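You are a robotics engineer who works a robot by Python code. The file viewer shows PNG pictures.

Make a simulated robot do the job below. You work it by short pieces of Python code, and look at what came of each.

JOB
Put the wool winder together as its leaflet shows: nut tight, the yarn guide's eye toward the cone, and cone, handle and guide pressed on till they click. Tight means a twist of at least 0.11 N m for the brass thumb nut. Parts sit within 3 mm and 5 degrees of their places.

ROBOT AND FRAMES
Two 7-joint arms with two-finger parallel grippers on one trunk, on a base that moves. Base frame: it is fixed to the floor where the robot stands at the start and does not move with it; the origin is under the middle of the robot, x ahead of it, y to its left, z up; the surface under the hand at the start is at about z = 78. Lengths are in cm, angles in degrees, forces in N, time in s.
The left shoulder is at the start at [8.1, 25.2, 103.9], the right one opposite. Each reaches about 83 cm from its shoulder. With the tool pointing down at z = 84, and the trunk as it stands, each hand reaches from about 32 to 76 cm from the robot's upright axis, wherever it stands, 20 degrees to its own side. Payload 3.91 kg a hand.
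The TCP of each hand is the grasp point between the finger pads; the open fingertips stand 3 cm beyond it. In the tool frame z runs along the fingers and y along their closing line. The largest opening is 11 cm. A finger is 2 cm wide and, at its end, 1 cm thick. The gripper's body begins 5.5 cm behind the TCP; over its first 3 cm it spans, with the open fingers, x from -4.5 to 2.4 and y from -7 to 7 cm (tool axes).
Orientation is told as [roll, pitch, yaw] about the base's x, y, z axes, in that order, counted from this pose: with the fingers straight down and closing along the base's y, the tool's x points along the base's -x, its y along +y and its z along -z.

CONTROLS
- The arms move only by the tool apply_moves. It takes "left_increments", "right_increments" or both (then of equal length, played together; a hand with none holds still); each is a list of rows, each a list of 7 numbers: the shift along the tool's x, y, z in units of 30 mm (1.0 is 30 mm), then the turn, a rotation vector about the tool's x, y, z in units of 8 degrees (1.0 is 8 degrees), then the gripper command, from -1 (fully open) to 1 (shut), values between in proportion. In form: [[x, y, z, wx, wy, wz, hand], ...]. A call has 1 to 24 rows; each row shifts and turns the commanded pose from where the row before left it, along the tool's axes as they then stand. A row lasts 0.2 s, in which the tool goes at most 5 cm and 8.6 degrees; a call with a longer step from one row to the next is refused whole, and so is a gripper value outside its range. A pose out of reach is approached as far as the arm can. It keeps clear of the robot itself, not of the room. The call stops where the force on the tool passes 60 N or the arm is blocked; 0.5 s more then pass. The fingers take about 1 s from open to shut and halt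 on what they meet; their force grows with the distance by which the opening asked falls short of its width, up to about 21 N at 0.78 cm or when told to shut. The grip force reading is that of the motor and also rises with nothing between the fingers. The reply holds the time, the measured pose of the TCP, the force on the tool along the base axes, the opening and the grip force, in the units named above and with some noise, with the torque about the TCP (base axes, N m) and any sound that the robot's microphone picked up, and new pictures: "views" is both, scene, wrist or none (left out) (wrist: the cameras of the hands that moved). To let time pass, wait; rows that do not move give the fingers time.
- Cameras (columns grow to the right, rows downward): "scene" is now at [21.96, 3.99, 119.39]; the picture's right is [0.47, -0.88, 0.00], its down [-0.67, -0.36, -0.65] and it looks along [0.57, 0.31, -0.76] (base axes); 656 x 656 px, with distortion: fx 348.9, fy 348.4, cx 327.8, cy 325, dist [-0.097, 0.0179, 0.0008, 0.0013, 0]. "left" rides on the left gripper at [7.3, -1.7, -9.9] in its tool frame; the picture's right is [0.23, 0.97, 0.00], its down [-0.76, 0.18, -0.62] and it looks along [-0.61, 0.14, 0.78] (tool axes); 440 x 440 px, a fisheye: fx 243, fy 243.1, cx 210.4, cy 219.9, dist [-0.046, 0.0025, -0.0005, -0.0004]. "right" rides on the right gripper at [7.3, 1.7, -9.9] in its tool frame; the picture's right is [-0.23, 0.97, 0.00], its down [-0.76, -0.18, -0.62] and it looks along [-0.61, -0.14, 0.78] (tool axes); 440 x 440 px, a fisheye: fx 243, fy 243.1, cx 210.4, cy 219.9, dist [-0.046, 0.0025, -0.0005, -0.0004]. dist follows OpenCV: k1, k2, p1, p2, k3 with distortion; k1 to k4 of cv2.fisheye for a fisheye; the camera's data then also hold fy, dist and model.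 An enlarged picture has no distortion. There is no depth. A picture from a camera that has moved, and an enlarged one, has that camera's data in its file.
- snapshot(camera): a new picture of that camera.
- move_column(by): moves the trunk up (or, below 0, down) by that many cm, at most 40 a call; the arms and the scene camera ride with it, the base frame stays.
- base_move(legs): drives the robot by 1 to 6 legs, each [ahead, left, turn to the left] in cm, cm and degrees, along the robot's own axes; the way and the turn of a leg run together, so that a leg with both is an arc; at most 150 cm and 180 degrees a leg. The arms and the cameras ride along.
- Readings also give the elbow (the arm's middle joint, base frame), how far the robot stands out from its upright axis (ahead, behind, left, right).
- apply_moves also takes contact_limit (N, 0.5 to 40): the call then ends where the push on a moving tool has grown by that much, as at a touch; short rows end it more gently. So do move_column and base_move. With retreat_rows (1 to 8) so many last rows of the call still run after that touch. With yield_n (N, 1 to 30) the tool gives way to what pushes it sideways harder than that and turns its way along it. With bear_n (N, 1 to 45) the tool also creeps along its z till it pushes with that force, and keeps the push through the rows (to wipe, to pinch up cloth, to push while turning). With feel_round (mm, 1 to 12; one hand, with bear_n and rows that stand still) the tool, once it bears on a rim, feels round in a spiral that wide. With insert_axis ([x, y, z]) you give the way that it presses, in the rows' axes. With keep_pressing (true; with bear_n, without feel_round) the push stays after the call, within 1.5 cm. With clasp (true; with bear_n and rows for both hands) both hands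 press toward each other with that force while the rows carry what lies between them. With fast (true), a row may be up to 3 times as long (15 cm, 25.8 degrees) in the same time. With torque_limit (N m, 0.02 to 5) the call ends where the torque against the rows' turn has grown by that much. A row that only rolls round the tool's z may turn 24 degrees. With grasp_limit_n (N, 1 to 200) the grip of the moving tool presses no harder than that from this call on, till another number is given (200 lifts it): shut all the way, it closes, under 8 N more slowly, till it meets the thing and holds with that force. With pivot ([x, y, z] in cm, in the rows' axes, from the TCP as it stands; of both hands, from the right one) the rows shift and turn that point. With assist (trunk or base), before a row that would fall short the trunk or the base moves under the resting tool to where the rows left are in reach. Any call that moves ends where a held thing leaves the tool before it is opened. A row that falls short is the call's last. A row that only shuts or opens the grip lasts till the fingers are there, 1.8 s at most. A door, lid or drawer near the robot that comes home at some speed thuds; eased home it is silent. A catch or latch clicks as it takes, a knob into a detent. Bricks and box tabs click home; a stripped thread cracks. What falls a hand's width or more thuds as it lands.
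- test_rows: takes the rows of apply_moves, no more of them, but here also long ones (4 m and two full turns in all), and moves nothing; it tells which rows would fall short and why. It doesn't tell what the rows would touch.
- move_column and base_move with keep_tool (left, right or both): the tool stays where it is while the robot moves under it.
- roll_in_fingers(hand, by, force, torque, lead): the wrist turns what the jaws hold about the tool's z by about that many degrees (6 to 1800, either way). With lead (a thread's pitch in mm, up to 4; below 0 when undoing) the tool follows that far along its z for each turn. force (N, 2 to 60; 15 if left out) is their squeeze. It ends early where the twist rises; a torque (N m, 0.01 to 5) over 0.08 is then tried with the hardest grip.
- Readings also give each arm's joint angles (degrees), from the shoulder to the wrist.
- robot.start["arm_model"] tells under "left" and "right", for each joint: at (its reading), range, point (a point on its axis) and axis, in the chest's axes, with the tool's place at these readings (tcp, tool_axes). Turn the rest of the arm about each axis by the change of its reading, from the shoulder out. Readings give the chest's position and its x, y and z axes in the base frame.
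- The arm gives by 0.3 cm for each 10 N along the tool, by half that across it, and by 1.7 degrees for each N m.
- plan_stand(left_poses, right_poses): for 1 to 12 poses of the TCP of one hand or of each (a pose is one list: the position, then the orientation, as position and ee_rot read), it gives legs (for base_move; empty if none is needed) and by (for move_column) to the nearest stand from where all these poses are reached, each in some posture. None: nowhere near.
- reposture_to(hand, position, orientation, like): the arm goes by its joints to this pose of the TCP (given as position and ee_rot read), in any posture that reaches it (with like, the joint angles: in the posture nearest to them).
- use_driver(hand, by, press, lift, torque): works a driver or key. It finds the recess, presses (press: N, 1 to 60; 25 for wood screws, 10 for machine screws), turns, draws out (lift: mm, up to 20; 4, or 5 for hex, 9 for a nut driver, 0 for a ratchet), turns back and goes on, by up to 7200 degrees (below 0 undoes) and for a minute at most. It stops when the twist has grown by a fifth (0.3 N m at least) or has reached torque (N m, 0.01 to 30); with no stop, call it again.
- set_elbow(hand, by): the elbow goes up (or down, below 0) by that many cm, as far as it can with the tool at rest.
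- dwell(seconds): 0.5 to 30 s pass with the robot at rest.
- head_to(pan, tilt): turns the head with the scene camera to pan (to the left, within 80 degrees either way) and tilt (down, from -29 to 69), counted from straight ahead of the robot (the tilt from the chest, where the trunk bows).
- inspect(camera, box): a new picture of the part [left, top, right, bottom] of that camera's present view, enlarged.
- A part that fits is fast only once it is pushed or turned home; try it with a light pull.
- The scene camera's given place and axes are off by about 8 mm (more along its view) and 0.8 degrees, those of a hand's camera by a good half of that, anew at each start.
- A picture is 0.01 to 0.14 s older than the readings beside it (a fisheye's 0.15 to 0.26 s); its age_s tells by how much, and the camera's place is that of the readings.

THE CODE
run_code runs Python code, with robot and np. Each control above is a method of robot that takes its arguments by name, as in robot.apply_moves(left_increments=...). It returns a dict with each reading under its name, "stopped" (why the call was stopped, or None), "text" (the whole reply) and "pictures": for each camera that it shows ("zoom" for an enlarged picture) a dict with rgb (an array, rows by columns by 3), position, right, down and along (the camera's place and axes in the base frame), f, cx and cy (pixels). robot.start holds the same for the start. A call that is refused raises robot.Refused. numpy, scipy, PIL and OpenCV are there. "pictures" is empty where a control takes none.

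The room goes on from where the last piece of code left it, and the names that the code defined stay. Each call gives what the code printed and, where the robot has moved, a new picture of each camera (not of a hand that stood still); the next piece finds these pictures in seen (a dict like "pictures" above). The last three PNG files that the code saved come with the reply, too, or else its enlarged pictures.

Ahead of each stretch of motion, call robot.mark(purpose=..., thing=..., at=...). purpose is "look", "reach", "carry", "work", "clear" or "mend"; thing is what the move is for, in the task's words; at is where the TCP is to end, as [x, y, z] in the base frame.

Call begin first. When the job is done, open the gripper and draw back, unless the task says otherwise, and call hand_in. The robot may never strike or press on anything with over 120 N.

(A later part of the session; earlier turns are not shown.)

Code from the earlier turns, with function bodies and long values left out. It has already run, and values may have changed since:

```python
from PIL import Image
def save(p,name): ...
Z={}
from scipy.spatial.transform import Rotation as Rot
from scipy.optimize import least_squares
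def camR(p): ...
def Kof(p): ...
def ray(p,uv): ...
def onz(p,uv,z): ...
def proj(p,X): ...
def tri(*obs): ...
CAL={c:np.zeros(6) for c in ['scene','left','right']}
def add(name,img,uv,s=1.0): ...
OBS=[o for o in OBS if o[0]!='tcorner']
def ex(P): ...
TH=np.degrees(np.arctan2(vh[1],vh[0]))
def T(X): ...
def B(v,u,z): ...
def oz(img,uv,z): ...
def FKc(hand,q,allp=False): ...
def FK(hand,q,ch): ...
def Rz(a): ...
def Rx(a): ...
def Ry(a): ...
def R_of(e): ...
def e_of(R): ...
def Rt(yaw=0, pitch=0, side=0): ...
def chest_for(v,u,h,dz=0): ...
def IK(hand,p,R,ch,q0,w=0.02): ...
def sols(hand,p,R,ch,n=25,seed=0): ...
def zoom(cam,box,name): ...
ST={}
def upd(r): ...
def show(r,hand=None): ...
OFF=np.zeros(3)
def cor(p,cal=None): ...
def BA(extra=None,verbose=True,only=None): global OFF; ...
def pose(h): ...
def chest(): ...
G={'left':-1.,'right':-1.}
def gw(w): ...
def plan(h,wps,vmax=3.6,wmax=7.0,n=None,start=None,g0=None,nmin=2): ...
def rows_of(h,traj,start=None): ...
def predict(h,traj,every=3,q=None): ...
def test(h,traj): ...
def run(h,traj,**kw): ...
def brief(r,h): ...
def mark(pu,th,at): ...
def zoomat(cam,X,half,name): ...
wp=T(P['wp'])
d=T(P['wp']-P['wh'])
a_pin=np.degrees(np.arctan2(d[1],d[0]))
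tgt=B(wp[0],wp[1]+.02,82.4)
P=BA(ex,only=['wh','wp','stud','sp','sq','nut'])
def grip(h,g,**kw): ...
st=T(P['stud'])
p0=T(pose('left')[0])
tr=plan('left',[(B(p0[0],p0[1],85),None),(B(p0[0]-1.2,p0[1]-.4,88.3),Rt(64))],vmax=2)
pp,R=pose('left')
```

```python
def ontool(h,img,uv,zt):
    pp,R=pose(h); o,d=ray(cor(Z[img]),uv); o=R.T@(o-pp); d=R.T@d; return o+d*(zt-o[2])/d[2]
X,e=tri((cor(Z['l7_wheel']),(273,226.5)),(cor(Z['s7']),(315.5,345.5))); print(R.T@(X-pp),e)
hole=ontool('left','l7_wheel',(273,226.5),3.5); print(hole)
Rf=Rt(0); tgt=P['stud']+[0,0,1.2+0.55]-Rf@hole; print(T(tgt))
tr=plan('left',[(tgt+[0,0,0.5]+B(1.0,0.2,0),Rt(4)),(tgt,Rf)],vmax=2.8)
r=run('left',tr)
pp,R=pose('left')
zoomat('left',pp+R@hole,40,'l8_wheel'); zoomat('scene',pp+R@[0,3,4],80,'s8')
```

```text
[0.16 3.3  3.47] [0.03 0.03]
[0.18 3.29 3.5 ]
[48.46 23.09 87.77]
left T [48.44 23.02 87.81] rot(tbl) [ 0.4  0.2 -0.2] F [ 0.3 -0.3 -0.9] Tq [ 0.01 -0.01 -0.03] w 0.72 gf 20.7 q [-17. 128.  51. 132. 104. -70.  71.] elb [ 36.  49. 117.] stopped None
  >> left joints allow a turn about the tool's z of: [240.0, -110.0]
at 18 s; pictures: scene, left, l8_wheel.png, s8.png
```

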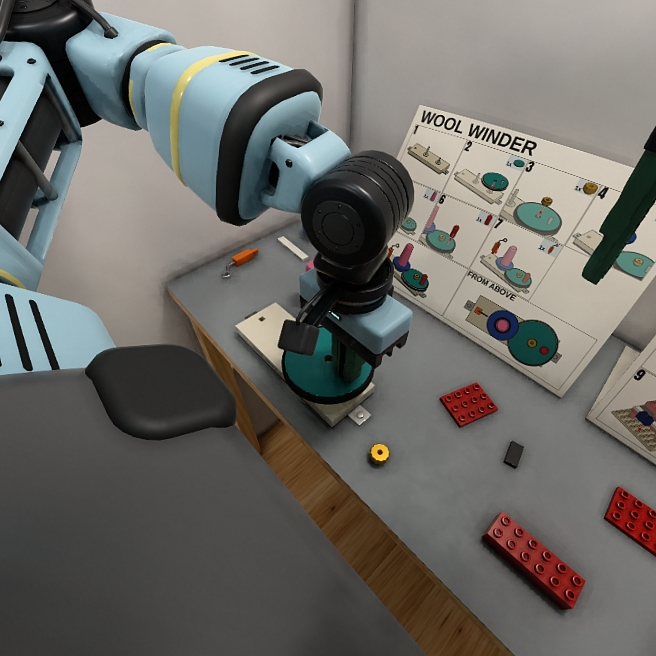

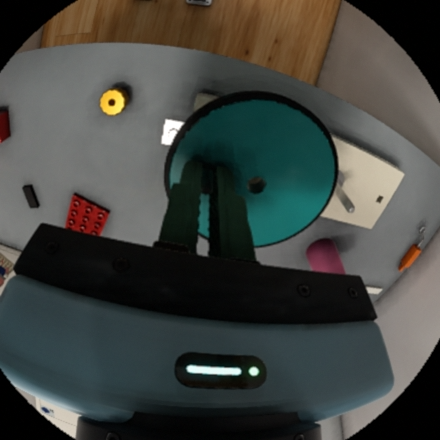

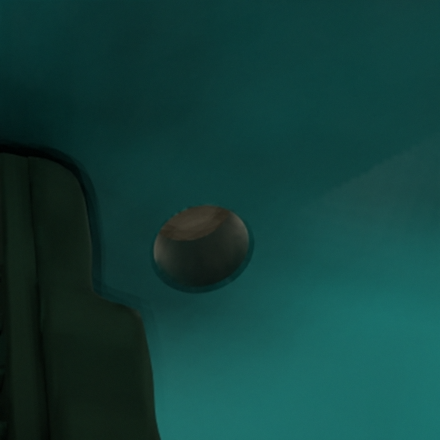

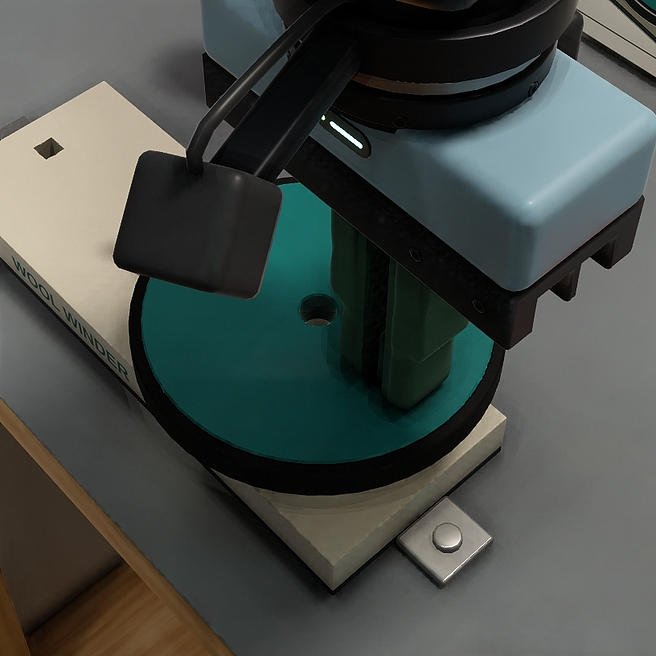

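```python
zoom('left',[320,150,410,240],'l8_sp'); zoom('left',[85,70,185,170],'l8_nut'); zoom('right',[270,35,420,185],'r8')
```

```text
at 18 s; pictures: l8_sp.png, l8_nut.png, r8.png
```

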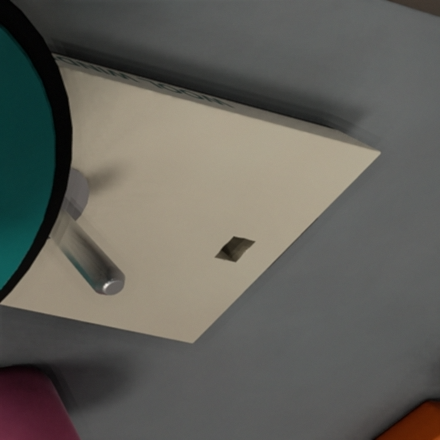

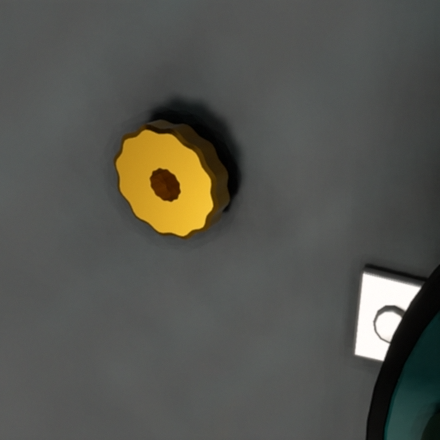

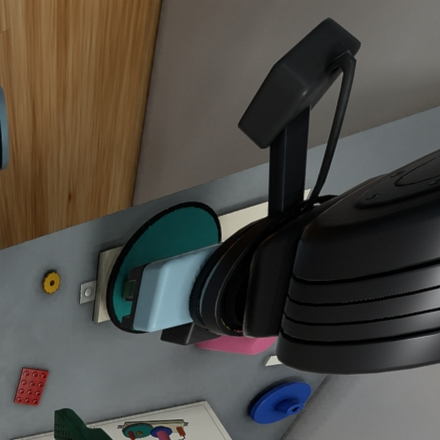

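```python
for n,img,uv in [('sp','l8_sp',(113,287.5)),('sq','l8_sp',(235,249)),('c4','l8_sp',(381,152)),('c3','l8_sp',(191.5,344)),('nut','l8_nut',(165,185)),('wh8','l8_wheel',(203,249)),('wh8','s8',(318,311)),('sq','s8',(48.5,148)),('tab','s8',(447.5,537))]: add(n,img,uv)
for n in ['sp','sq','c4','c3']: print(n,proj(cor(Z['l8_sp']),P[n]))
print(proj(cor(Z['l8_nut']),P['nut']))
P=BA(ex,only=['wh','wh8','stud','studb','sp','sq','nut','c1'])
hole=ontool('left','l8_wheel',(203,249),3.5); pp,R=pose('left'); print(hole,T(pp+R@hole))
```

```text
sp [[118.82 279.71]]
sq [[237.18 241.98]]
c4 [[382.13 143.3 ]]
c3 [[196.99 337.04]]
[[166.59 186.04]]
scene [ 0.45 -0.49  0.01  0.15 -0.27 -0.03] +- [0.08 0.15 0.17 0.09 0.08 0.04]
left [ 0.33  0.36  0.1  -0.2  -0.22 -0.31] +- [0.06 0.15 0.18 0.07 0.08 0.06]
right [-0.11  0.18 -0.08  0.01  0.09 -0.55] +- [0.12 0.19 0.19 0.18 0.15 0.08]
off [0.   0.07 0.  ] [0.04 0.04 0.04]
wh [60.1  28.62 79.17] +- [0.04 0.04 0.23]
wh8 [48.43 26.35 84.39] +- [0.1  0.18 0.38]
stud [48.36 26.28 82.67] +- [0.03 0.03 0.22]
studb [48.37 26.27 80.08] +- [0.03 0.03 0.22]
sp [48.37 34.75 84.48] +- [0.03 0.03 0.22]
sq [48.35 42.1  79.98] +- [0.03 0.04 0.22]
nut [45.99 14.61 79.5 ] +- [0.05 0.04 0.24]
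c1 [44.42 21.31 79.98] +- [0.04 0.04 0.22]
rms 0.8469643576665657 [('wp', 'l4_wheel', 3.8), ('wp', 'l5_wheel', 2.7), ('nut', 'l8_nut', 2.4), ('c3', 'l8_sp', 2.4), ('wh', 'l5_wheel', 2.1), ('wh', 'l4_wheel', 2.0)]
[-0.02  3.33  3.5 ] [48.46 26.37 84.33]
at 18 s; pictures: none, as the robot has not moved
```

```python
GC={}
def gid(p): return (p['cam'],)+tuple(np.round(p['position'],2))+tuple(np.round(p['right'],3))
def cor(p,cal=None):
    c=(cal or CAL)[p['cam']]+GC.get(gid(p),0); R=camR(p); q=dict(p)
    pos=np.array(p['position'])+R@c[:3]; R2=R@Rot.from_rotvec(np.radians(c[3:])).as_matrix()
    if p.get('pre'): pos=Rz(OFF[2])@pos+[OFF[0],OFF[1],0]; R2=Rz(OFF[2])@R2
    q['position']=pos; q['right'],q['down'],q['along']=R2.T; return q
def BA(extra=None,verbose=True,only=None):
    global OFF
    O=OBS
    names=sorted({o[0] for o in O}); cams=['scene','left','right']; ix={n:i for i,n in enumerate(names)}
    gs=list(dict.fromkeys(gid(Z[o[1]]) for o in O)); gi=np.array([gs.index(gid(Z[o[1]])) for o in O]); ng=len(gs)
    gsig=np.array([[.03]*3+[.06]*3 if g[0]=='scene' else [.07]*3+[.22]*3 for g in gs])
    X0=[]
    for n in names:
        ob=[(cor(Z[o[1]]),o[2]) for o in O if o[0]==n]
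        X0.append(P[n] if n in P else (tri(*ob)[0] if len(ob)>1 else onz(*ob[0],80)))
    D=np.array([camR(Z[o[1]]).T@ray(Z[o[1]],o[2])[1] for o in O]); RR=np.array([camR(Z[o[1]]) for o in O]); PP=np.array([Z[o[1]]['position'] for o in O])
    ci=np.array([cams.index(Z[o[1]]['cam']) for o in O]); pi=np.array([ix[o[0]] for o in O]); pre=np.array([bool(Z[o[1]].get('pre')) for o in O]); sp=np.array([o[3]/Z[o[1]]['f'] for o in O])
    k0=21+6*ng
    def un(x): return {c:x[6*i:6*i+6] for i,c in enumerate(cams)},x[18:21],x[21:k0].reshape(-1,6),dict(zip(names,x[k0:].reshape(-1,3)))
    def res(x):
        cal,off,g,Pp=un(x); C=x[:18].reshape(3,6)[ci]+g[gi]; Rc=Rot.from_rotvec(np.radians(C[:,3:])).as_matrix()
        X=x[k0:].reshape(-1,3)[pi].copy(); X[pre]=(X[pre]-[off[0],off[1],0])@Rz(off[2])
        v=np.einsum('nji,nj->ni',RR,X-PP)-C[:,:3]; v=np.einsum('nji,nj->ni',Rc,v); dist=np.linalg.norm(v,axis=1); v/=dist[:,None]
        sig=np.sqrt(sp**2+(0.01/dist)**2+0.0003**2)
        r=[(np.cross(v,D)/sig[:,None]).ravel(),cal['scene']/[.45,.45,.8,.5,.5,.5],cal['left']/[.28,.28,.4,.3,.3,.3],cal['right']/[.28,.28,.4,.3,.3,.3],off/[.4,.4,.4],(g/gsig).ravel()]
        if extra: r.append(np.array(extra(Pp)))
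        return np.concatenate(r)
    x0=np.r_[np.concatenate([CAL[c] for c in cams]),OFF,np.ravel([GC.get(g,np.zeros(6)) for g in gs]),np.ravel(X0)]
    s=least_squares(res,x0,loss='soft_l1',f_scale=1.5,max_nfev=25); cal,off,g,Pn=un(s.x); CAL.update(cal); OFF=off; GC.update(dict(zip(gs,g)))
    cov=np.linalg.pinv(s.jac.T@s.jac); sd=np.sqrt(np.diag(cov)); sc,so,_,sP=un(sd)
    if verbose:
        for c in cams: print(c,cal[c],'+-',sc[c])
        for k,v in list(zip(gs,g))[-4:]: print('  ',k[0],v)
        for n in (only or names): print(n,T(Pn[n]),'+-',sP[n])
        e=np.linalg.norm(s.fun[:3*len(O)].reshape(-1,3),axis=1); print('rms',np.sqrt((e**2).mean()),[(O[i][0],O[i][1],round(float(e[i]),1)) for i in np.argsort(-e)[:6]])
    return Pn
P=BA(ex,only=['wh','wh8','stud','studb','sp','sq','nut','c1'])
hole=ontool('left','l8_wheel',(203,249),3.5); pp,R=pose('left'); print(hole,T(pp+R@hole))
print(T(onz(cor(Z['s8']),(318,311),(pp+R@hole)[2])))
```

```text
scene [ 0.44 -0.2   0.14  0.29 -0.27  0.01] +- [0.1  0.19 0.19 0.13 0.12 0.1 ]
left [ 0.3   0.18  0.29 -0.22 -0.19 -0.16] +- [0.1  0.16 0.2  0.17 0.16 0.15]
right [-0.26 -0.07  0.01 -0.07  0.1  -0.29] +- [0.16 0.2  0.21 0.22 0.19 0.19]
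   scene [-0.   -0.    0.    0.   -0.01 -0.  ]
   left [-0.03  0.03 -0.02 -0.08 -0.03  0.03]
   left [ 0.02  0.01  0.01 -0.04  0.07 -0.44]
   scene [-0.   -0.    0.    0.01 -0.01 -0.01]
wh [60.11 28.63 78.9 ] +- [0.09 0.08 0.25]
wh8 [48.41 26.35 84.16] +- [0.13 0.21 0.41]
stud [48.32 26.27 82.43] +- [0.07 0.08 0.24]
studb [48.32 26.26 79.84] +- [0.08 0.08 0.24]
sp [48.34 34.75 84.22] +- [0.08 0.08 0.24]
sq [48.33 42.11 79.73] +- [0.09 0.09 0.24]
nut [45.98 14.59 79.21] +- [0.08 0.08 0.25]
c1 [44.38 21.29 79.72] +- [0.08 0.08 0.24]
rms 0.5653397528403619 [('c1', 's_base', 1.6), ('c4', 'l3_base', 1.4), ('cone', 's_base', 1.3), ('handle', 'r3_handle', 1.2), ('rb2', 'r_right', 1.1), ('c3', 'l3_base', 1.1)]
[0.13 3.24 3.5 ] [48.31 26.28 84.33]
[48.32 26.25 84.33]
at 18 s; pictures: none, as the robot has not moved
```

```python
pp,R=pose('left')
tr=plan('left',[(pp+[0,0,-3.7],R)],vmax=0.35)
print(len(tr))
r=run('left',tr,contact_limit=4)
pp,R=pose('left')
zoomat('left',pp+R@hole,50,'l9_wheel'); zoomat('scene',pp+R@[0,3,4],80,'s9')
```

```text
13
left T [48.34 23.05 84.76] rot(tbl) [ 0.1 -0.1 -0.1] F [ 0.7 -1.5 -1.8] Tq [-0.07 -0.05 -0.03] w 0.72 gf 20.8 q [-21. 129.  49. 133.  98. -67.  73.] elb [ 37.  49. 115.] stopped stopped in row 12 (left hand): the force on the tool changed by as much as was asked; the commanded pose now lies on the row's line, as far along as the tool got
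  >> left joints allow a turn about the tool's z of: [240.0, -100.0]
  >> stopped in row 12 (left hand): the force on the tool changed by as much as was asked; the commanded pose now lies on the row's line, as far along as the tool got
at 21 s; pictures: scene, left, l9_wheel.png, s9.png
```

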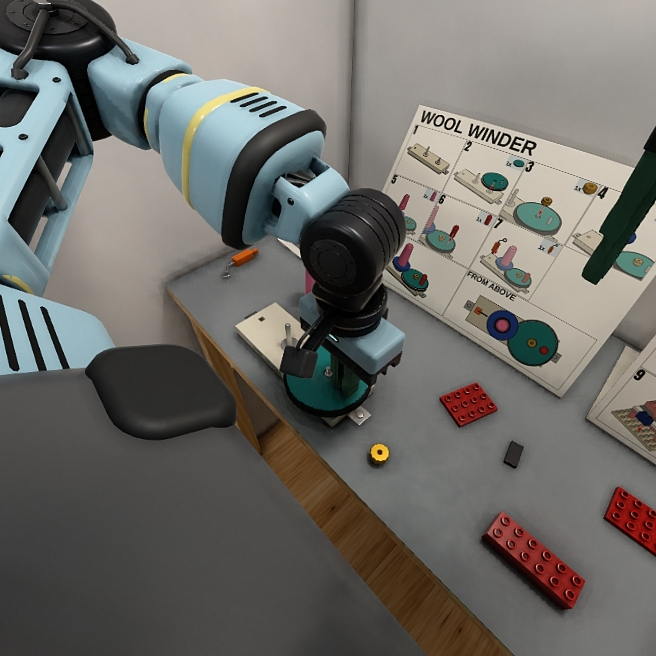

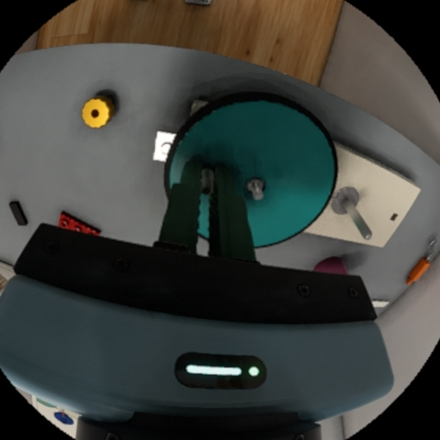

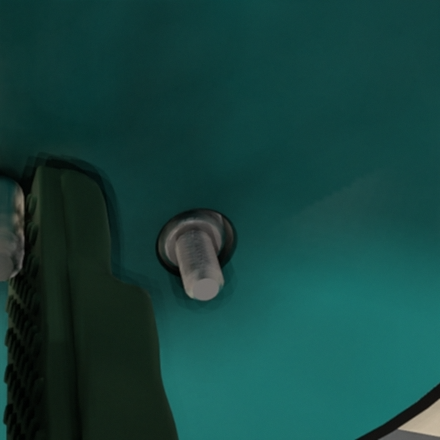

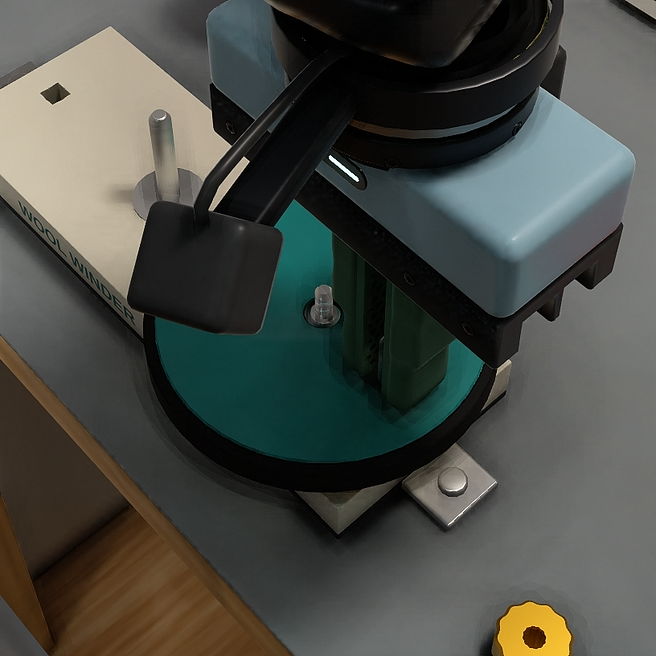

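```python
nt=T(P['nut']); st=T(P['stud'])
for yaw in (0,60):
    tr=plan('right',[(B(nt[0],nt[1],88),Rt(yaw),gw(4))]); tr2=plan('right',[(B(nt[0],nt[1],81.3),None),(B(nt[0],nt[1],87),None),(B(st[0],st[1],87),None),(B(st[0],st[1],84.5),None)],start=tr[-1][:2])
    print(yaw); predict('right',tr+tr2,5)
bl=T(P['blue']); print(bl)
p0=T(pose('left')[0])
tr=plan('left',[(B(p0[0],p0[1],88.5),None),(B(54,34,96),Rt(8,4)),(B(63,47,97),Rt(20,12),gw(4.5)),(B(bl[0]-2,bl[1]-1,92),Rt(20,12)),(B(bl[0]-.6,bl[1]-.2,83.8),None)])
predict('left',tr)
```

```text
0
4 [49.2  7.8 99.4] [ 133.   -1.  -75.   93.  101. -104.   97.] elbow [ 49. -22. 110.] 0.0
9 [46.  14.6 88. ] [125. -12. -86.  90.  91. -94. 101.] elbow [ 49. -16. 105.] 0.0
14 [46.2 15.6 87. ] [124. -13. -87.  88.  90. -93. 100.] elbow [ 49. -15. 104.] 0.01
19 [48.3 26.3 84.5] [122. -23. -90.  70.  88. -82.  93.] elbow [ 46. -10. 103.] 11.31
60
4 [ 49.5   7.  100.6] [ 133.   -1.  -72.   93.  100. -107.   70.] elbow [ 50. -22. 110.] 0.01
9 [46.1 14.2 88.6] [123. -11. -83.  90.  89. -97.  43.] elbow [ 49. -16. 104.] 0.01
14 [46.  14.6 84.6] [119. -12. -87.  90.  86. -94.  41.] elbow [ 49. -16. 102.] 0.0
19 [48.3 26.3 85.3] [124. -23. -90.  70.  90. -82.  33.] elbow [ 46. -10. 104.] 11.32
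20 [48.3 26.3 84.5] [122. -23. -90.  70.  88. -82.  33.] elbow [ 46. -10. 103.] 11.32
[73.7  56.37 82.41]
2 [49.  24.3 91.2] [-13. 125.  53. 131. 108. -75.  68.] elbow [ 34.  51. 117.] 0.01
5 [53.3 32.8 95.8] [ -7. 115.  52. 120. 107. -85.  56.] elbow [ 30.  54. 115.] 0.01
8 [59.1 41.9 96.8] [ -7. 112.  50. 106. 100. -86.  49.] elbow [ 29.  55. 114.] 0.01
11 [65.9 50.1 96.4] [-15. 117.  50.  83. 101. -80.  35.] elbow [ 32.  54. 114.] 0.02
14 [72.2 55.7 90.5] [-32. 126.  52.  57. 108. -72.  19.] elbow [ 38.  50. 111.] 0.02
17 [73.1 56.2 83.8] [-40. 128.  52.  53. 110. -65.  17.] elbow [ 40.  50. 108.] 0.0
at 21 s; pictures: none, as the robot has not moved
```

```python
hd=T(P['handle']); print(hd)
trR=plan('right',[(B(54,-26,102),Rt(0),gw(4.5))]); predict('right',trR+plan('right',[(B(hd[0],hd[1],90),None),(B(hd[0],hd[1],83),None)],start=trR[-1][:2]),4)
trL=plan('left',[(B(p0[0],p0[1],87.3),None,gw(1.8)),(B(47.3,19.5,88),None,gw(3)),(B(nt[0],nt[1],86.5),Rt(0),gw(4))],g0=gw(1.8),vmax=1.8); predict('left',trL)
print(len(trR),len(trL))
```

```text
[ 58.6  -36.48  82.09]
3 [ 53.   -9.1 107.5] [ 137.   23.  -67.  101.  109. -115.   84.] elbow [ 47. -36. 113.] 0.01
7 [ 53.8 -22.9 103. ] [ 131.   46.  -66.  111.  106. -115.   69.] elbow [ 41. -48. 108.] 0.01
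11 [ 55.2 -28.7 100.5] [ 127.   54.  -66.  110.  102. -114.   59.] elbow [ 38. -51. 106.] 0.01
15 [ 58.6 -36.5  89.8] [ 116.   63.  -71.  106.   90. -102.   41.] elbow [ 34. -54. 102.] 0.01
18 [ 58.6 -36.5  83. ] [109.  64. -75. 106.  84. -94.  41.] elbow [ 33. -54. 100.] 0.0
2 [48.2 22.4 87.6] [-18. 129.  52. 133. 103. -70.  73.] elbow [ 37.  49. 117.] 0.0
5 [46.8 17.5 87.8] [-20. 138.  56. 134. 104. -66.  82.] elbow [ 40.  45. 118.] 0.01
8 [46.  14.6 86.5] [-22. 144.  57. 134. 103. -64.  88.] elbow [ 42.  42. 119.] 0.0
10 9
at 21 s; pictures: none, as the robot has not moved
```

```python
def run2(tl,tr_,**kw):
    n=max(len(tl),len(tr_)); tl=tl+[tl[-1]]*(n-len(tl)); tr_=tr_+[tr_[-1]]*(n-len(tr_))
    r=upd(robot.apply_moves(left_increments=rows_of('left',tl),right_increments=rows_of('right',tr_),**kw)); G['left']=tl[-1][2]; G['right']=tr_[-1][2]; brief(r,'left'); brief(r,'right'); return r
mark('clear','wheel',pose('left')[0]+[0,0,2.6])
grip('left',gw(1.7))
p0=T(pose('left')[0])
mark('reach','brass thumb nut',B(nt[0],nt[1],81.2))
trL=plan('left',[(B(p0[0],p0[1],87.3),None,gw(1.7)),(B(47.3,19.5,88),None,gw(3)),(B(nt[0],nt[1],86),Rt(0),gw(4))],vmax=1.6)
trR=plan('right',[(B(55,-14,107),Rt(0),gw(6))],n=len(trL))
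run2(trL,trR)
zoomat('left',P['nut'],45,'l10_nut'); zoomat('left',P['stud'],55,'l10_stud'); zoomat('scene',B(47,21,81),85,'s10')
```

```text
left T [48.23 23.13 84.64] rot(tbl) [ 0.1 -0.1 -0.1] F [ 0.9 -0.1  0.2] Tq [0.01 0.02 0.  ] w 1.71 gf 0.1 q [-21. 128.  49. 133.  98. -67.  73.] elb [ 37.  49. 115.] stopped None
  >> left joints allow a turn about the tool's z of: [240.0, -100.0]
left T [46.12 14.58 86.01] rot(tbl) [0.1 0.1 0.2] F [ 0.6 -0.2  0.4] Tq [ 0.05 -0.01  0.01] w 3.96 gf 0.0 q [-28. 142.  63. 134. 100. -69.  89.] elb [ 43.  43. 116.] stopped None
  >> left joints allow a turn about the tool's z of: [260.0, -80.0]
  >> right joints allow a turn about the tool's z of: [110.0, -240.0]
right T [ 54.8  -13.98 106.77] rot(tbl) [ 0.1 -0.1 -0.1] F [-0.1  0.1  0.2] Tq [-0.02  0.02  0.  ] w 6.01 gf 0.1 q [ 146.   32.  -80.  101.  114. -107.   73.] elb [ 44. -41. 116.] stopped None
  >> left joints allow a turn about the tool's z of: [260.0, -80.0]
  >> right joints allow a turn about the tool's z of: [110.0, -240.0]
at 24 s; pictures: scene, right, left, l10_nut.png, l10_stud.png, s10.png
```

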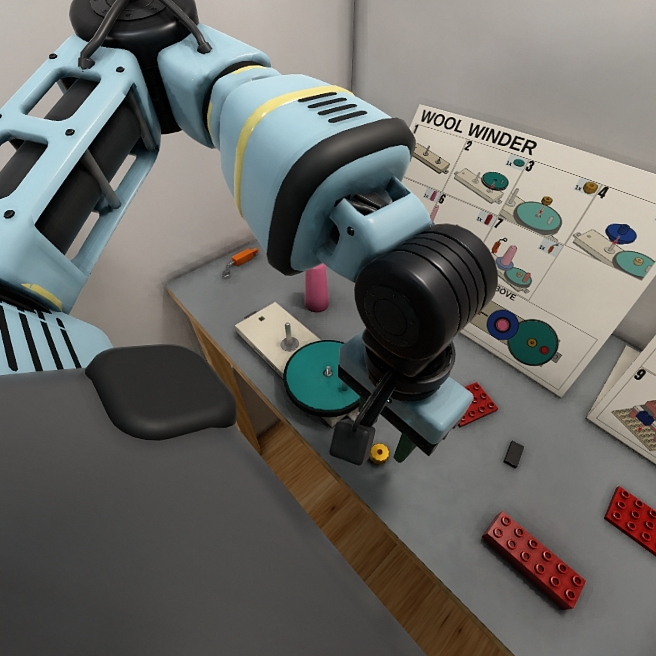

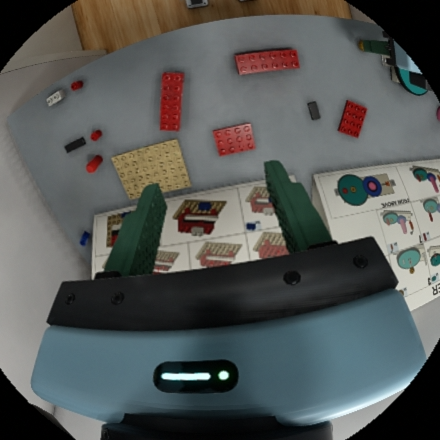

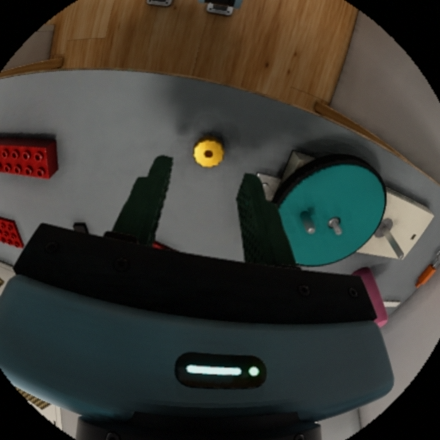

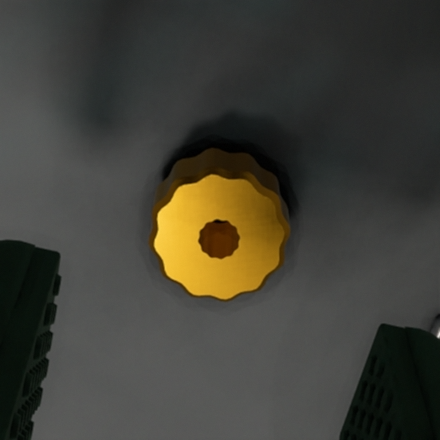

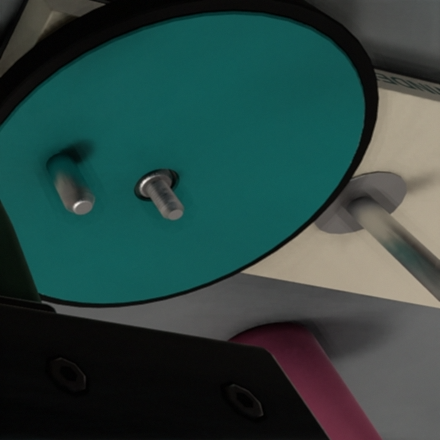

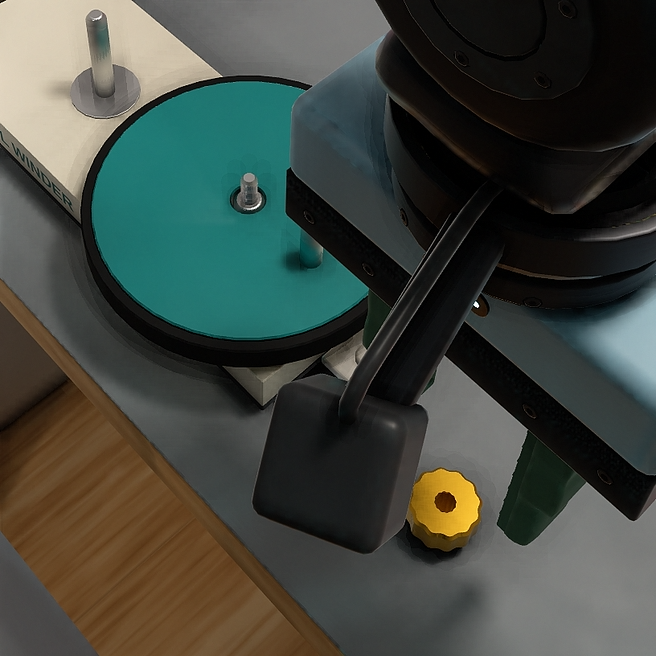

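```python
for n,img,uv in [('nut','l10_nut',(219,239.5)),('nut','s10',(446,501.5)),('stud','l10_stud',(175,214.5)),('stud','s10',(249,177.5)),('spb','l10_stud',(361,202.5)),('sp','s10',(96.5,14.5)),('spb','s10',(105,91)),
 ('wh2','l10_stud',(156.5,186)),('wh2','s10',(248.5,200))]: add(n,img,uv)
P=BA(ex,only=['wh2','stud','studb','sp','sq','nut','c1'])
pp,R=pose('left'); print('nut in tool',R.T@(P['nut']-pp))
print('pin',T(onz(cor(Z['l10_stud']),(83,207),P['wh2'][2]+1.95)))
p=cor(Z['l10_nut']); z=P['nut'][2]
print('nut dia',np.linalg.norm(onz(p,(150,237),z-.1)-onz(p,(290,237),z-.1)))
for dz in (0,.5,1,1.2,1.5): print(dz,proj(p,P['nut']+B(-1.17,0,-dz)),proj(cor(Z['s10']),P['nut']+B(-.75,-.9,-dz)))
print('tips',proj(p,pp+R@[0.9,-ST['left_width']/2,3]),proj(p,pp+R@[0.9,ST['left_width']/2,3]))
```

```text
scene [ 0.43 -0.21  0.13  0.27 -0.27  0.01] +- [0.1  0.19 0.18 0.13 0.12 0.1 ]
left [ 0.33  0.17  0.31 -0.21 -0.23 -0.16] +- [0.09 0.16 0.2  0.16 0.16 0.14]
right [-0.26 -0.07  0.01 -0.07  0.1  -0.3 ] +- [0.16 0.2  0.21 0.22 0.19 0.19]
   left [ 0.01  0.02 -0.01 -0.06  0.08 -0.47]
   scene [-0.   -0.    0.    0.01 -0.01 -0.01]
   left [ 0.02 -0.03  0.05  0.04 -0.08  0.04]
   scene [-0.01  0.   -0.   -0.   -0.01  0.01]
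wh2 [48.24 26.19 81.32] +- [0.09 0.19 0.32]
stud [48.32 26.26 82.47] +- [0.07 0.07 0.24]
studb [48.32 26.25 79.85] +- [0.07 0.07 0.24]
sp [48.33 34.74 84.23] +- [0.07 0.07 0.24]
sq [48.32 42.1  79.74] +- [0.08 0.09 0.24]
nut [45.98 14.58 79.22] +- [0.07 0.08 0.25]
c1 [44.37 21.28 79.74] +- [0.07 0.08 0.24]
rms 0.5752916122405315 [('c1', 's_base', 1.6), ('c4', 'l3_base', 1.4), ('cone', 's_base', 1.3), ('handle', 'r3_handle', 1.2), ('stud', 's3_base', 1.2), ('spb', 'l10_stud', 1.2)]
nut in tool [ 0.12 -0.01  6.79]
pin [48.13 22.93 83.27]
nut dia 2.3316113098748112
0 [[235.57 171.41]] [[451.08 538.75]]
0.5 [[235.48 160.43]] [[449.32 545.08]]
1 [[235.39 149.94]] [[447.6  551.31]]
1.2 [[235.35 145.87]] [[446.92 553.77]]
1.5 [[235.3 139.9]] [[445.9  557.42]]
tips [[ 82.22 270.73]] [[371.97 332.25]]
at 24 s; pictures: none, as the robot has not moved
```

```python
def toolray(img,uv,usegc=False):
    # ray in the tool frame for a hand camera (mount only)
    p=Z[img]; h=p['cam']; c=CAL[h]
    s=-1 if h=='left' else 1
    S=robot.start; R0_=R_of(S[h+'_ee_rot']); q=S['pictures'][h]
    Rm=MOUNT[h][1]; tm=MOUNT[h][0]
    d=camR(p).T@ray(p,uv)[1]
    return tm+Rm@c[:3], Rm@Rot.from_rotvec(np.radians(c[3:])).as_matrix()@d
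MOUNT={}
for h in ('left','right'):
    q=robot.snapshot(camera=h)['pictures'][h]; pp,R=pose(h); MOUNT[h]=(R.T@(q['position']-pp),R.T@camR(q)); print(h,MOUNT[h][0],MOUNT[h][1].T.round(3).tolist())
def intool(img,uv,z):
    o,d=toolray(img,uv); return o+d*(z-o[2])/d[2]
print('held pin',intool('l7_wheel',(101,248),1.56),intool('l6_wheel',(137,255),1.56))
print('tips',intool('l10_nut',(60,252),3),intool('l10_nut',(381,324),3))
print('tips',intool('l7_wheel',(89,151),3),intool('l7_wheel',(137,163),3))
print('tips',intool('l5_wheel',(88,146),3),intool('l5_wheel',(211,175),3))
```

```text
left [  7.38  -1.81 -10.03] [[0.224, 0.974, 0.0], [-0.762, 0.176, -0.623], [-0.608, 0.14, 0.782]]
right [ 7.34  1.84 -9.99] [[-0.227, 0.974, 0.001], [-0.762, -0.177, -0.623], [-0.607, -0.143, 0.782]]
held pin [ 0.09 -0.11  1.56] [ 0.12 -0.08  1.56]
tips [ 1.06 -2.3   3.  ] [1.02 2.07 3.  ]
tips [ 1.07 -0.57  3.  ] [1.04 0.29 3.  ]
tips [ 1.09 -1.21  3.  ] [1.05 0.96 3.  ]
at 24 s; pictures: none, as the robot has not moved
```

```python
TIPS=[('l10_nut',(60,252),(381,324)),('l7_wheel',(89,151),(137,163)),('l5_wheel',(88,146),(211,175))]
_tc={}
def tipres(cal):
    r=[]
    for img,a,b in TIPS:
        p=Z[img];h=p['cam'];c=cal[h];tm,Rm=MOUNT[h]
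        if (img,a) not in _tc: _tc[(img,a)]=np.array([camR(p).T@ray(p,uv)[1] for uv in (a,b)])
        d=_tc[(img,a)]@(Rm@Rot.from_rotvec(np.radians(c[3:])).as_matrix()).T; o=tm+Rm@c[:3]
        m=(o+d*((3-o[2])/d[:,2:])).mean(0); r+=[m[1]/.03,(m[0]-1.02)/.12]
    return np.array(r)
import inspect as _i
_old=least_squares
def BA2(extra,only):
    global least_squares
    def ls(res,x0,**kw):
        return _old(lambda x: np.r_[res(x),tipres({'left':x[6:12],'right':x[12:18]})],x0,**kw)
    least_squares=ls
    try: return BA(extra,only=only)
    finally: least_squares=_old
P=BA2(ex,['wh2','stud','studb','sp','sq','nut','c1'])
print('tips',intool('l10_nut',(60,252),3),intool('l10_nut',(381,324),3))
def seen_at(img,uv,z,h=None):
    # where the point is by the arm's own readings in this pose (mount correction only)
    p=Z[img]; c=CAL[p['cam']]; R=camR(p); o=np.array(p['position'])+R@c[:3]; d=R@Rot.from_rotvec(np.radians(c[3:])).as_matrix()@(R.T@ray(p,uv)[1]); return o+d*(z-o[2])/d[2]
N=seen_at('l10_nut',(219,239.5),P['nut'][2]); print(T(N),T(seen_at('l10_stud',(175,214.5),P['stud'][2])),T(seen_at('l9_wheel',(206,289),P['stud'][2])))
```

```text
scene [ 0.39 -0.29  0.11  0.25 -0.3  -0.03] +- [0.09 0.14 0.14 0.13 0.11 0.09]
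left [ 0.43  0.25  0.27 -0.18 -0.22 -0.2 ] +- [0.04 0.09 0.16 0.16 0.15 0.14]
right [-0.21 -0.04 -0.04 -0.06  0.14 -0.34] +- [0.16 0.17 0.18 0.22 0.19 0.19]
   left [-0.01  0.   -0.02 -0.01  0.06 -0.49]
   scene [-0.   -0.01  0.    0.01 -0.01 -0.01]
   left [-0.   -0.04  0.03  0.08 -0.11  0.02]
   scene [-0.01  0.    0.   -0.   -0.02  0.01]
wh2 [48.2  26.25 81.39] +- [0.08 0.19 0.27]
stud [48.28 26.32 82.54] +- [0.05 0.07 0.17]
studb [48.28 26.31 79.92] +- [0.05 0.07 0.17]
sp [48.28 34.8  84.31] +- [0.06 0.07 0.17]
sq [48.26 42.15 79.81] +- [0.07 0.08 0.17]
nut [45.96 14.65 79.28] +- [0.06 0.07 0.18]
c1 [44.34 21.34 79.81] +- [0.06 0.07 0.17]
rms 0.5744011490563743 [('c1', 's_base', 1.6), ('c4', 'l3_base', 1.4), ('cone', 's_base', 1.4), ('handle', 'r3_handle', 1.2), ('c3', 'l3_base', 1.2), ('tileC', 'l_left', 1.1)]
tips [ 1.03 -2.2   3.  ] [0.99 2.21 3.  ]
[46.01 14.69 79.28] [48.38 26.46 82.54] [48.44 26.4  82.54]
at 24 s; pictures: none, as the robot has not moved
```

```python
tgt=B(46.0,14.68,81.25)
mark('reach','brass thumb nut',tgt)
tr=plan('left',[(tgt,Rt(0),gw(3.5))],vmax=1.2)
r=run('left',tr)
zoomat('left',P['nut'],45,'l11_nut')
pp,R=pose('left'); print('nut in tool',R.T@(P['nut']-pp))
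```

```text
left T [46.01 14.4  81.42] rot(tbl) [0.1 0.3 0. ] F [-0.7  0.5  0.2] Tq [ 0.01 -0.01 -0.03] w 3.53 gf 0.0 q [-37. 142.  61. 134.  90. -68.  93.] elb [ 44.  43. 112.] stopped None
  >> left joints allow a turn about the tool's z of: [260.0, -80.0]
nut in tool [0.03 0.25 2.14]
at 26 s; pictures: scene, left, l11_nut.png
```

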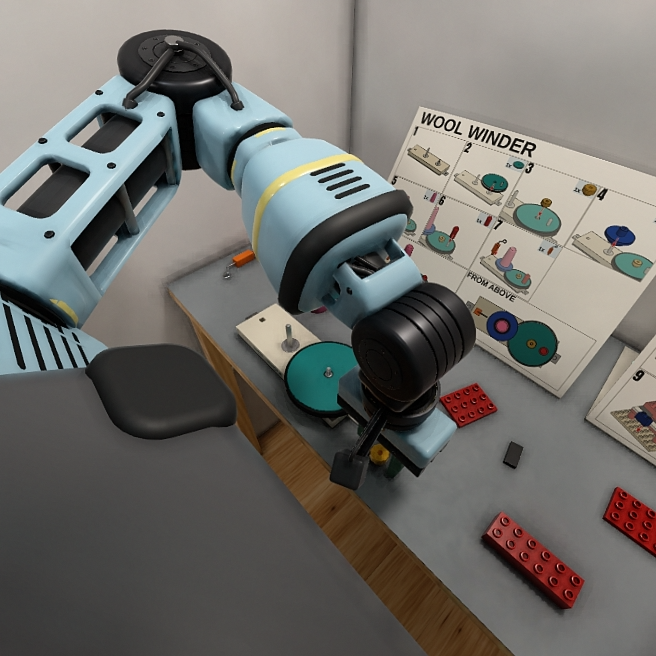

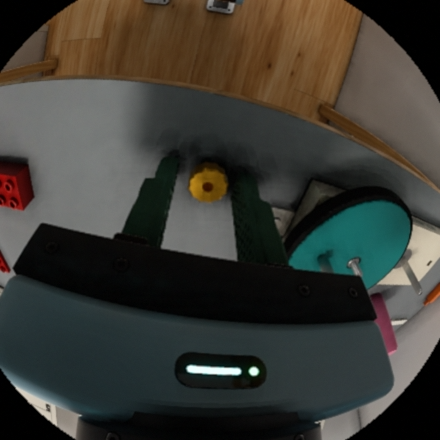

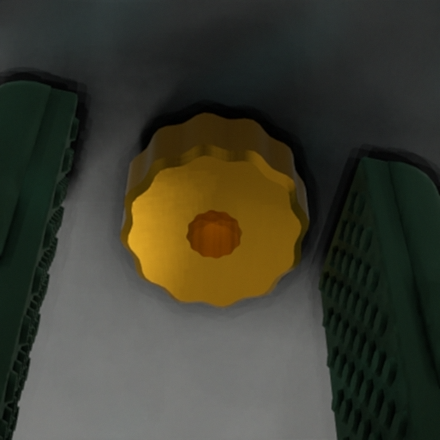

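```python
print(ST['chest position'],ST['trunk travel left (down, up)'],ST['robot x, y, heading'])
for z in (2.0,2.14,2.3): print(intool('l11_nut',(214.5,234),z))
print('tips',intool('l11_nut',(78,95),3),intool('l11_nut',(361,157),3))
p=robot.snapshot(camera='left')['pictures']['left']; pp,R=pose('left'); print(T(p['position']-R@MOUNT['left'][0]),T(Z['l11_nut']['position']-R@MOUNT['left'][0]))
```

```text
[14.44, 5.32, 105.25] [-30.0, 21.4] [8.53, 3.07, 20.1]
[0.06 0.12 2.  ]
[-0.02  0.14  2.14]
[-0.11  0.16  2.3 ]
tips [ 1.01 -1.82  3.  ] [1.   1.81 3.  ]
[46.09 14.46 81.28] [46.09 14.46 81.28]
at 26 s; pictures: none, as the robot has not moved
```

```python
def nomR(h):
    s=1 if h=='left' else -1
    R=np.array([[0.228*s,0.9737,0],[-0.7612,0.178*s,-0.6236],[-0.607,0.142*s,0.7818]]).T; u,_,vt=np.linalg.svd(R); return u@vt
NOM={'left':(np.array([7.3,-1.72,-9.9]),nomR('left')),'right':(np.array([7.3,1.72,-9.9]),nomR('right'))}
def campose(p):
    t,Rm=NOM[p['cam']]; R=camR(p)@Rm.T; return np.array(p['position'])-R@t,R
rd={'l4_wheel':((62.79,27.23,89.04),(62.87,27.29,89)),'l5_wheel':((63.25,27.67,82.51),(63.2,27.59,82.4)),'l6_wheel':((63.25,27.67,82.52),None),'l7_wheel':((62.04,27.38,88.17),(62.05,27.27,88.3)),'l8_wheel':((48.44,23.02,87.81),(48.46,23.09,87.77)),'l9_wheel':((48.34,23.05,84.76),None),'l10_nut':((46.12,14.58,86.01),(45.98,14.59,86)),'l11_nut':((46.01,14.4,81.42),(46,14.68,81.25))}
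prev=None
for k,(r_,t_) in rd.items():
    c,R=campose(Z[k]); c=T(c); print(k,c,e_of(Rz(-TH)@R).round(2),'reading-cam',np.array(r_)-c, 'cam step - commanded step',None if prev is None or t_ is None else (c-prev[0])-(np.array(t_)-prev[1])); prev=(c,np.array(r_))
```

```text
l4_wheel [62.91 27.12 89.14] [-0.16  0.1  70.48] reading-cam [-0.12  0.11 -0.1 ] cam step - commanded step None
l5_wheel [63.33 27.57 82.49] [ 0.02 -0.4  70.04] reading-cam [-0.08  0.1   0.02] cam step - commanded step [ 0.01  0.09 -0.01]
l6_wheel [63.33 27.57 82.51] [ 0.01 -0.41 70.05] reading-cam [-0.08  0.1   0.01] cam step - commanded step None
l7_wheel [62.02 27.21 88.05] [-0.16  0.39 64.02] reading-cam [0.02 0.17 0.12] cam step - commanded step [-0.12  0.04 -0.25]
l8_wheel [48.36 22.93 87.9 ] [ 0.34  0.23 -0.23] reading-cam [ 0.08  0.09 -0.09] cam step - commanded step [-0.08  0.01  0.26]
l9_wheel [48.34 22.97 84.89] [ 0.   -0.09 -0.14] reading-cam [ 0.    0.08 -0.13] cam step - commanded step None
l10_nut [46.04 14.46 86.14] [0.08 0.1  0.02] reading-cam [ 0.08  0.12 -0.13] cam step - commanded step [ 0.07 -0.05  0.01]
l11_nut [46.03 14.35 81.43] [0.02 0.2  0.01] reading-cam [-0.02  0.05 -0.01] cam step - commanded step [ 0.11 -0.21  0.05]
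at 26 s; pictures: none, as the robot has not moved
```

```python
MOUNT=dict(NOM)
def pose(h):
    p=robot.snapshot(camera=h)['pictures'][h]; p['cam']=h; return campose(p)
TIPS.append(('l11_nut',(78,95),(361,157)))
add('nut','l11_nut',(214.5,234))
P=BA2(ex,['wh2','stud','studb','sp','sq','nut','c1'])
pp,R=pose('left'); print(T(pp),'nut',R.T@(P['nut']-pp),intool('l11_nut',(214.5,234),(R.T@(P['nut']-pp))[2]))
grip('left',1)
zoomat('left',P['nut'],45,'l12_nut')
```

```text
scene [ 0.44 -0.24  0.09  0.28 -0.28 -0.  ] +- [0.09 0.14 0.14 0.13 0.11 0.09]
left [ 0.35  0.2   0.26 -0.22 -0.23 -0.18] +- [0.04 0.08 0.15 0.16 0.15 0.14]
right [-0.27 -0.04 -0.03 -0.07  0.11 -0.31] +- [0.16 0.17 0.17 0.22 0.19 0.19]
   scene [-0.   -0.    0.    0.01 -0.01 -0.01]
   left [ 0.   -0.02  0.04  0.03 -0.12  0.03]
   scene [-0.    0.   -0.   -0.01 -0.01  0.01]
   left [ 0.04 -0.01 -0.    0.03  0.1   0.01]
wh2 [48.24 26.18 81.37] +- [0.08 0.19 0.26]
stud [48.31 26.25 82.52] +- [0.05 0.06 0.16]
studb [48.32 26.24 79.9 ] +- [0.05 0.06 0.16]
sp [48.32 34.73 84.29] +- [0.06 0.07 0.16]
sq [48.31 42.09 79.79] +- [0.07 0.08 0.16]
nut [45.98 14.57 79.28] +- [0.06 0.06 0.17]
c1 [44.37 21.27 79.79] +- [0.06 0.07 0.16]
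rms 0.5726437259890179 [('c1', 's_base', 1.6), ('c4', 'l3_base', 1.4), ('cone', 's_base', 1.3), ('handle', 'r3_handle', 1.2), ('stud', 's3_base', 1.2), ('c3', 'l3_base', 1.2)]
[46.03 14.35 81.43] nut [0.04 0.21 2.15] [0.   0.15 2.15]
left T [45.84 14.53 81.47] rot(tbl) [-0.2 -0.2  0.1] F [ 0.6  0.2 -0.1] Tq [-0.01 -0.03 -0.01] w 2.17 gf 20.8 q [-37. 142.  61. 134.  90. -67.  93.] elb [ 44.  43. 112.] stopped None
  >> left joints allow a turn about the tool's z of: [260.0, -80.0]
at 26 s; pictures: scene, left, l12_nut.png
```

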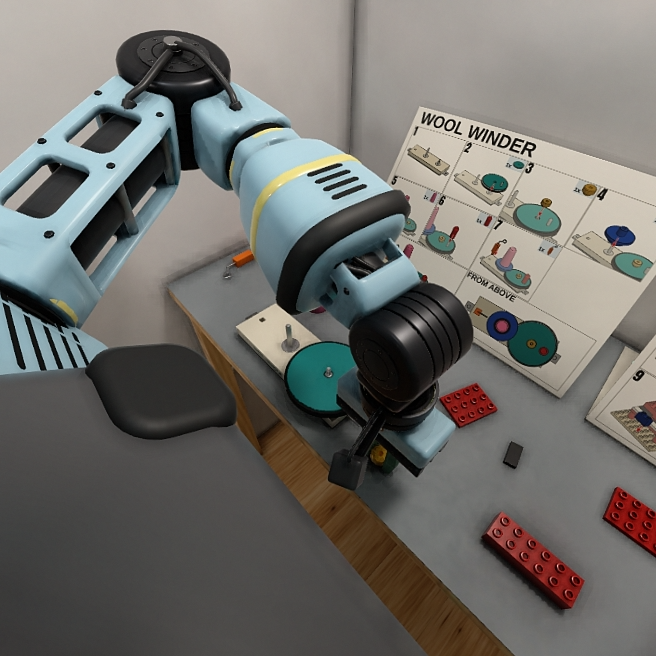

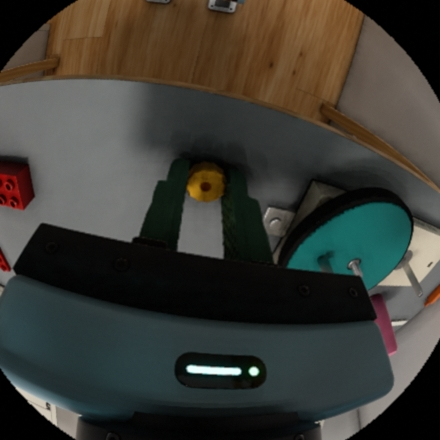

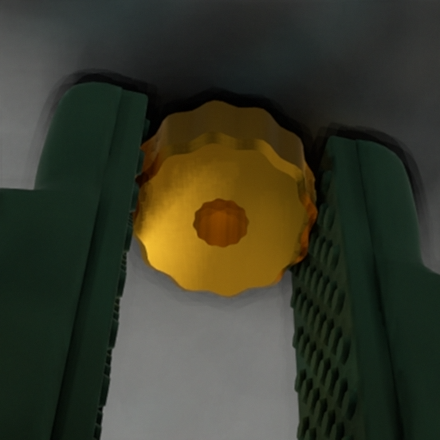

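```python
nutT=intool('l12_nut',(220.5,222.5),2.18); print(nutT)
pp,R=pose('left'); p0=T(pp); st=T(P['stud'])
Rf=Rt(0); tgt=P['stud']+[0,0,1.5+0.5]-Rf@nutT; print(T(tgt))
mark('carry','brass thumb nut',tgt-[0,0,.6])
tr=plan('left',[(B(p0[0]+.1,p0[1]+.2,85),None),(B(47,19.5,87.8),Rf),(B(T(tgt)[0],T(tgt)[1]-.8,87.5),Rf),(tgt,Rf)],vmax=2.0)
r=run('left',tr)
pp,R=pose('left'); print(T(pp),e_of(Rz(-TH)@R))
zoomat('left',P['stud'],45,'l13_nut'); zoom('left',[290,160,400,270],'l13_sp'); zoomat('scene',P['stud'],60,'s13')
```

```text
[-0.03  0.01  2.18]
[48.28 26.24 86.7 ]
left T [47.11 19.74 87.8 ] rot(tbl) [ 0.   0.  -0.5] F [ 0.9 -0.1 -0.7] Tq [0.03 0.01 0.04] w 0.01 gf 15.9 q [-28. 130.  64. 134. 101. -75.  79.] elb [ 39.  49. 114.] stopped stopped in row 8 (left hand): the held thing left the tool; the commanded pose is now the measured one
  >> left joints allow a turn about the tool's z of: [250.0, -90.0]
  >> stopped in row 8 (left hand): the held thing left the tool; the commanded pose is now the measured one
[47.11 19.74 87.8 ] [ 0.04  0.01 -0.54]
at 28 s; pictures: scene, left, l13_nut.png, l13_sp.png, s13.png
```

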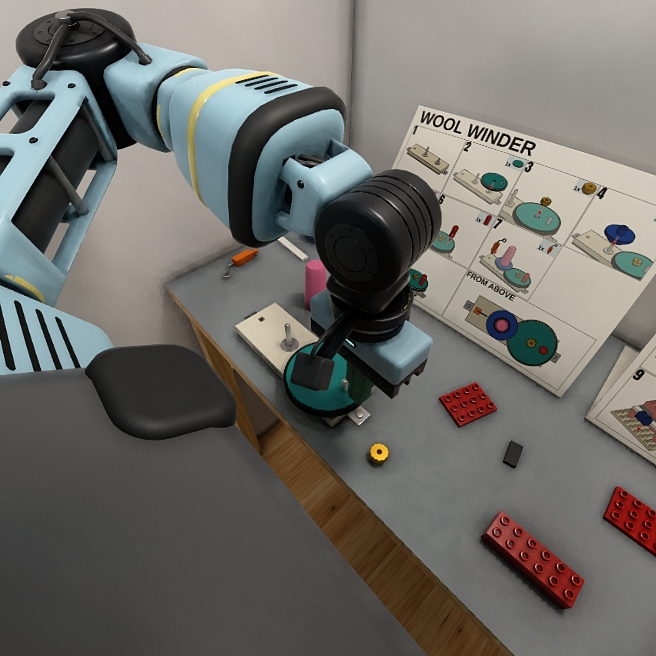

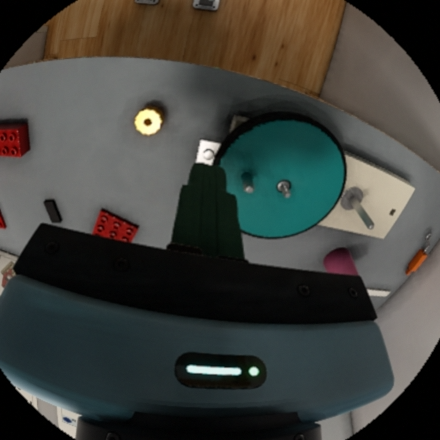

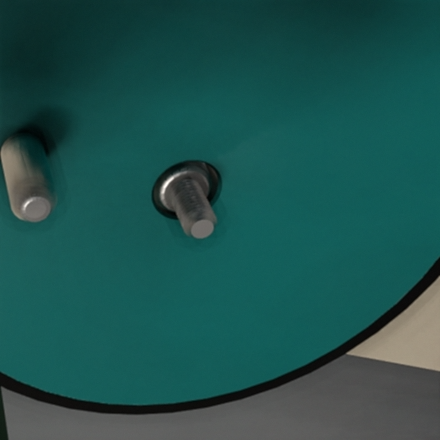

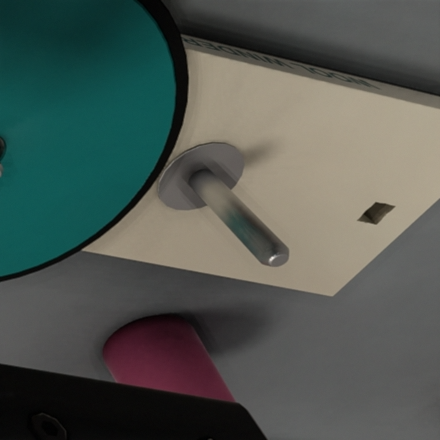

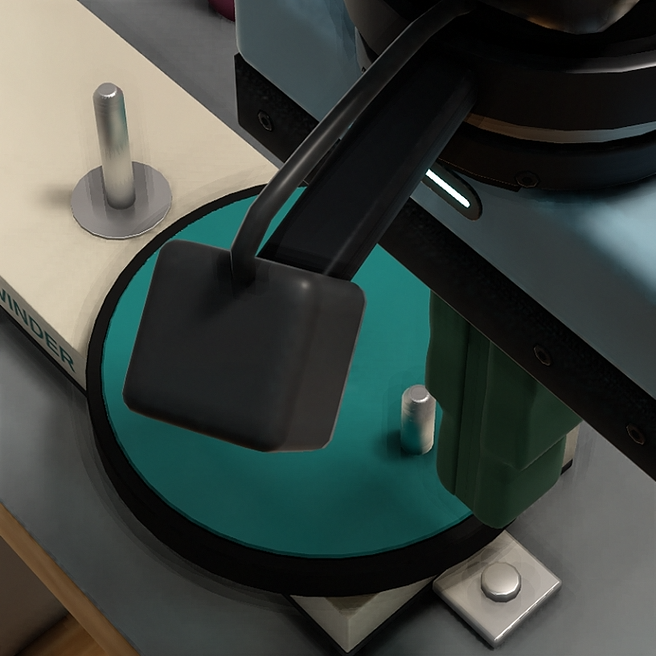

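```python
zoomat('left',P['nut'],37,'l13_n2'); zoomat('scene',P['nut'],55,'s13_n2')
im=Image.fromarray(Z['l12_nut']['rgb']).resize((880,880),Image.LANCZOS); im=im.point(lambda v:min(255,int(255*(v/255)**.6))); im.save('big.png')
```

```text
at 28 s; pictures: l13_n2.png, s13_n2.png, big.png
```

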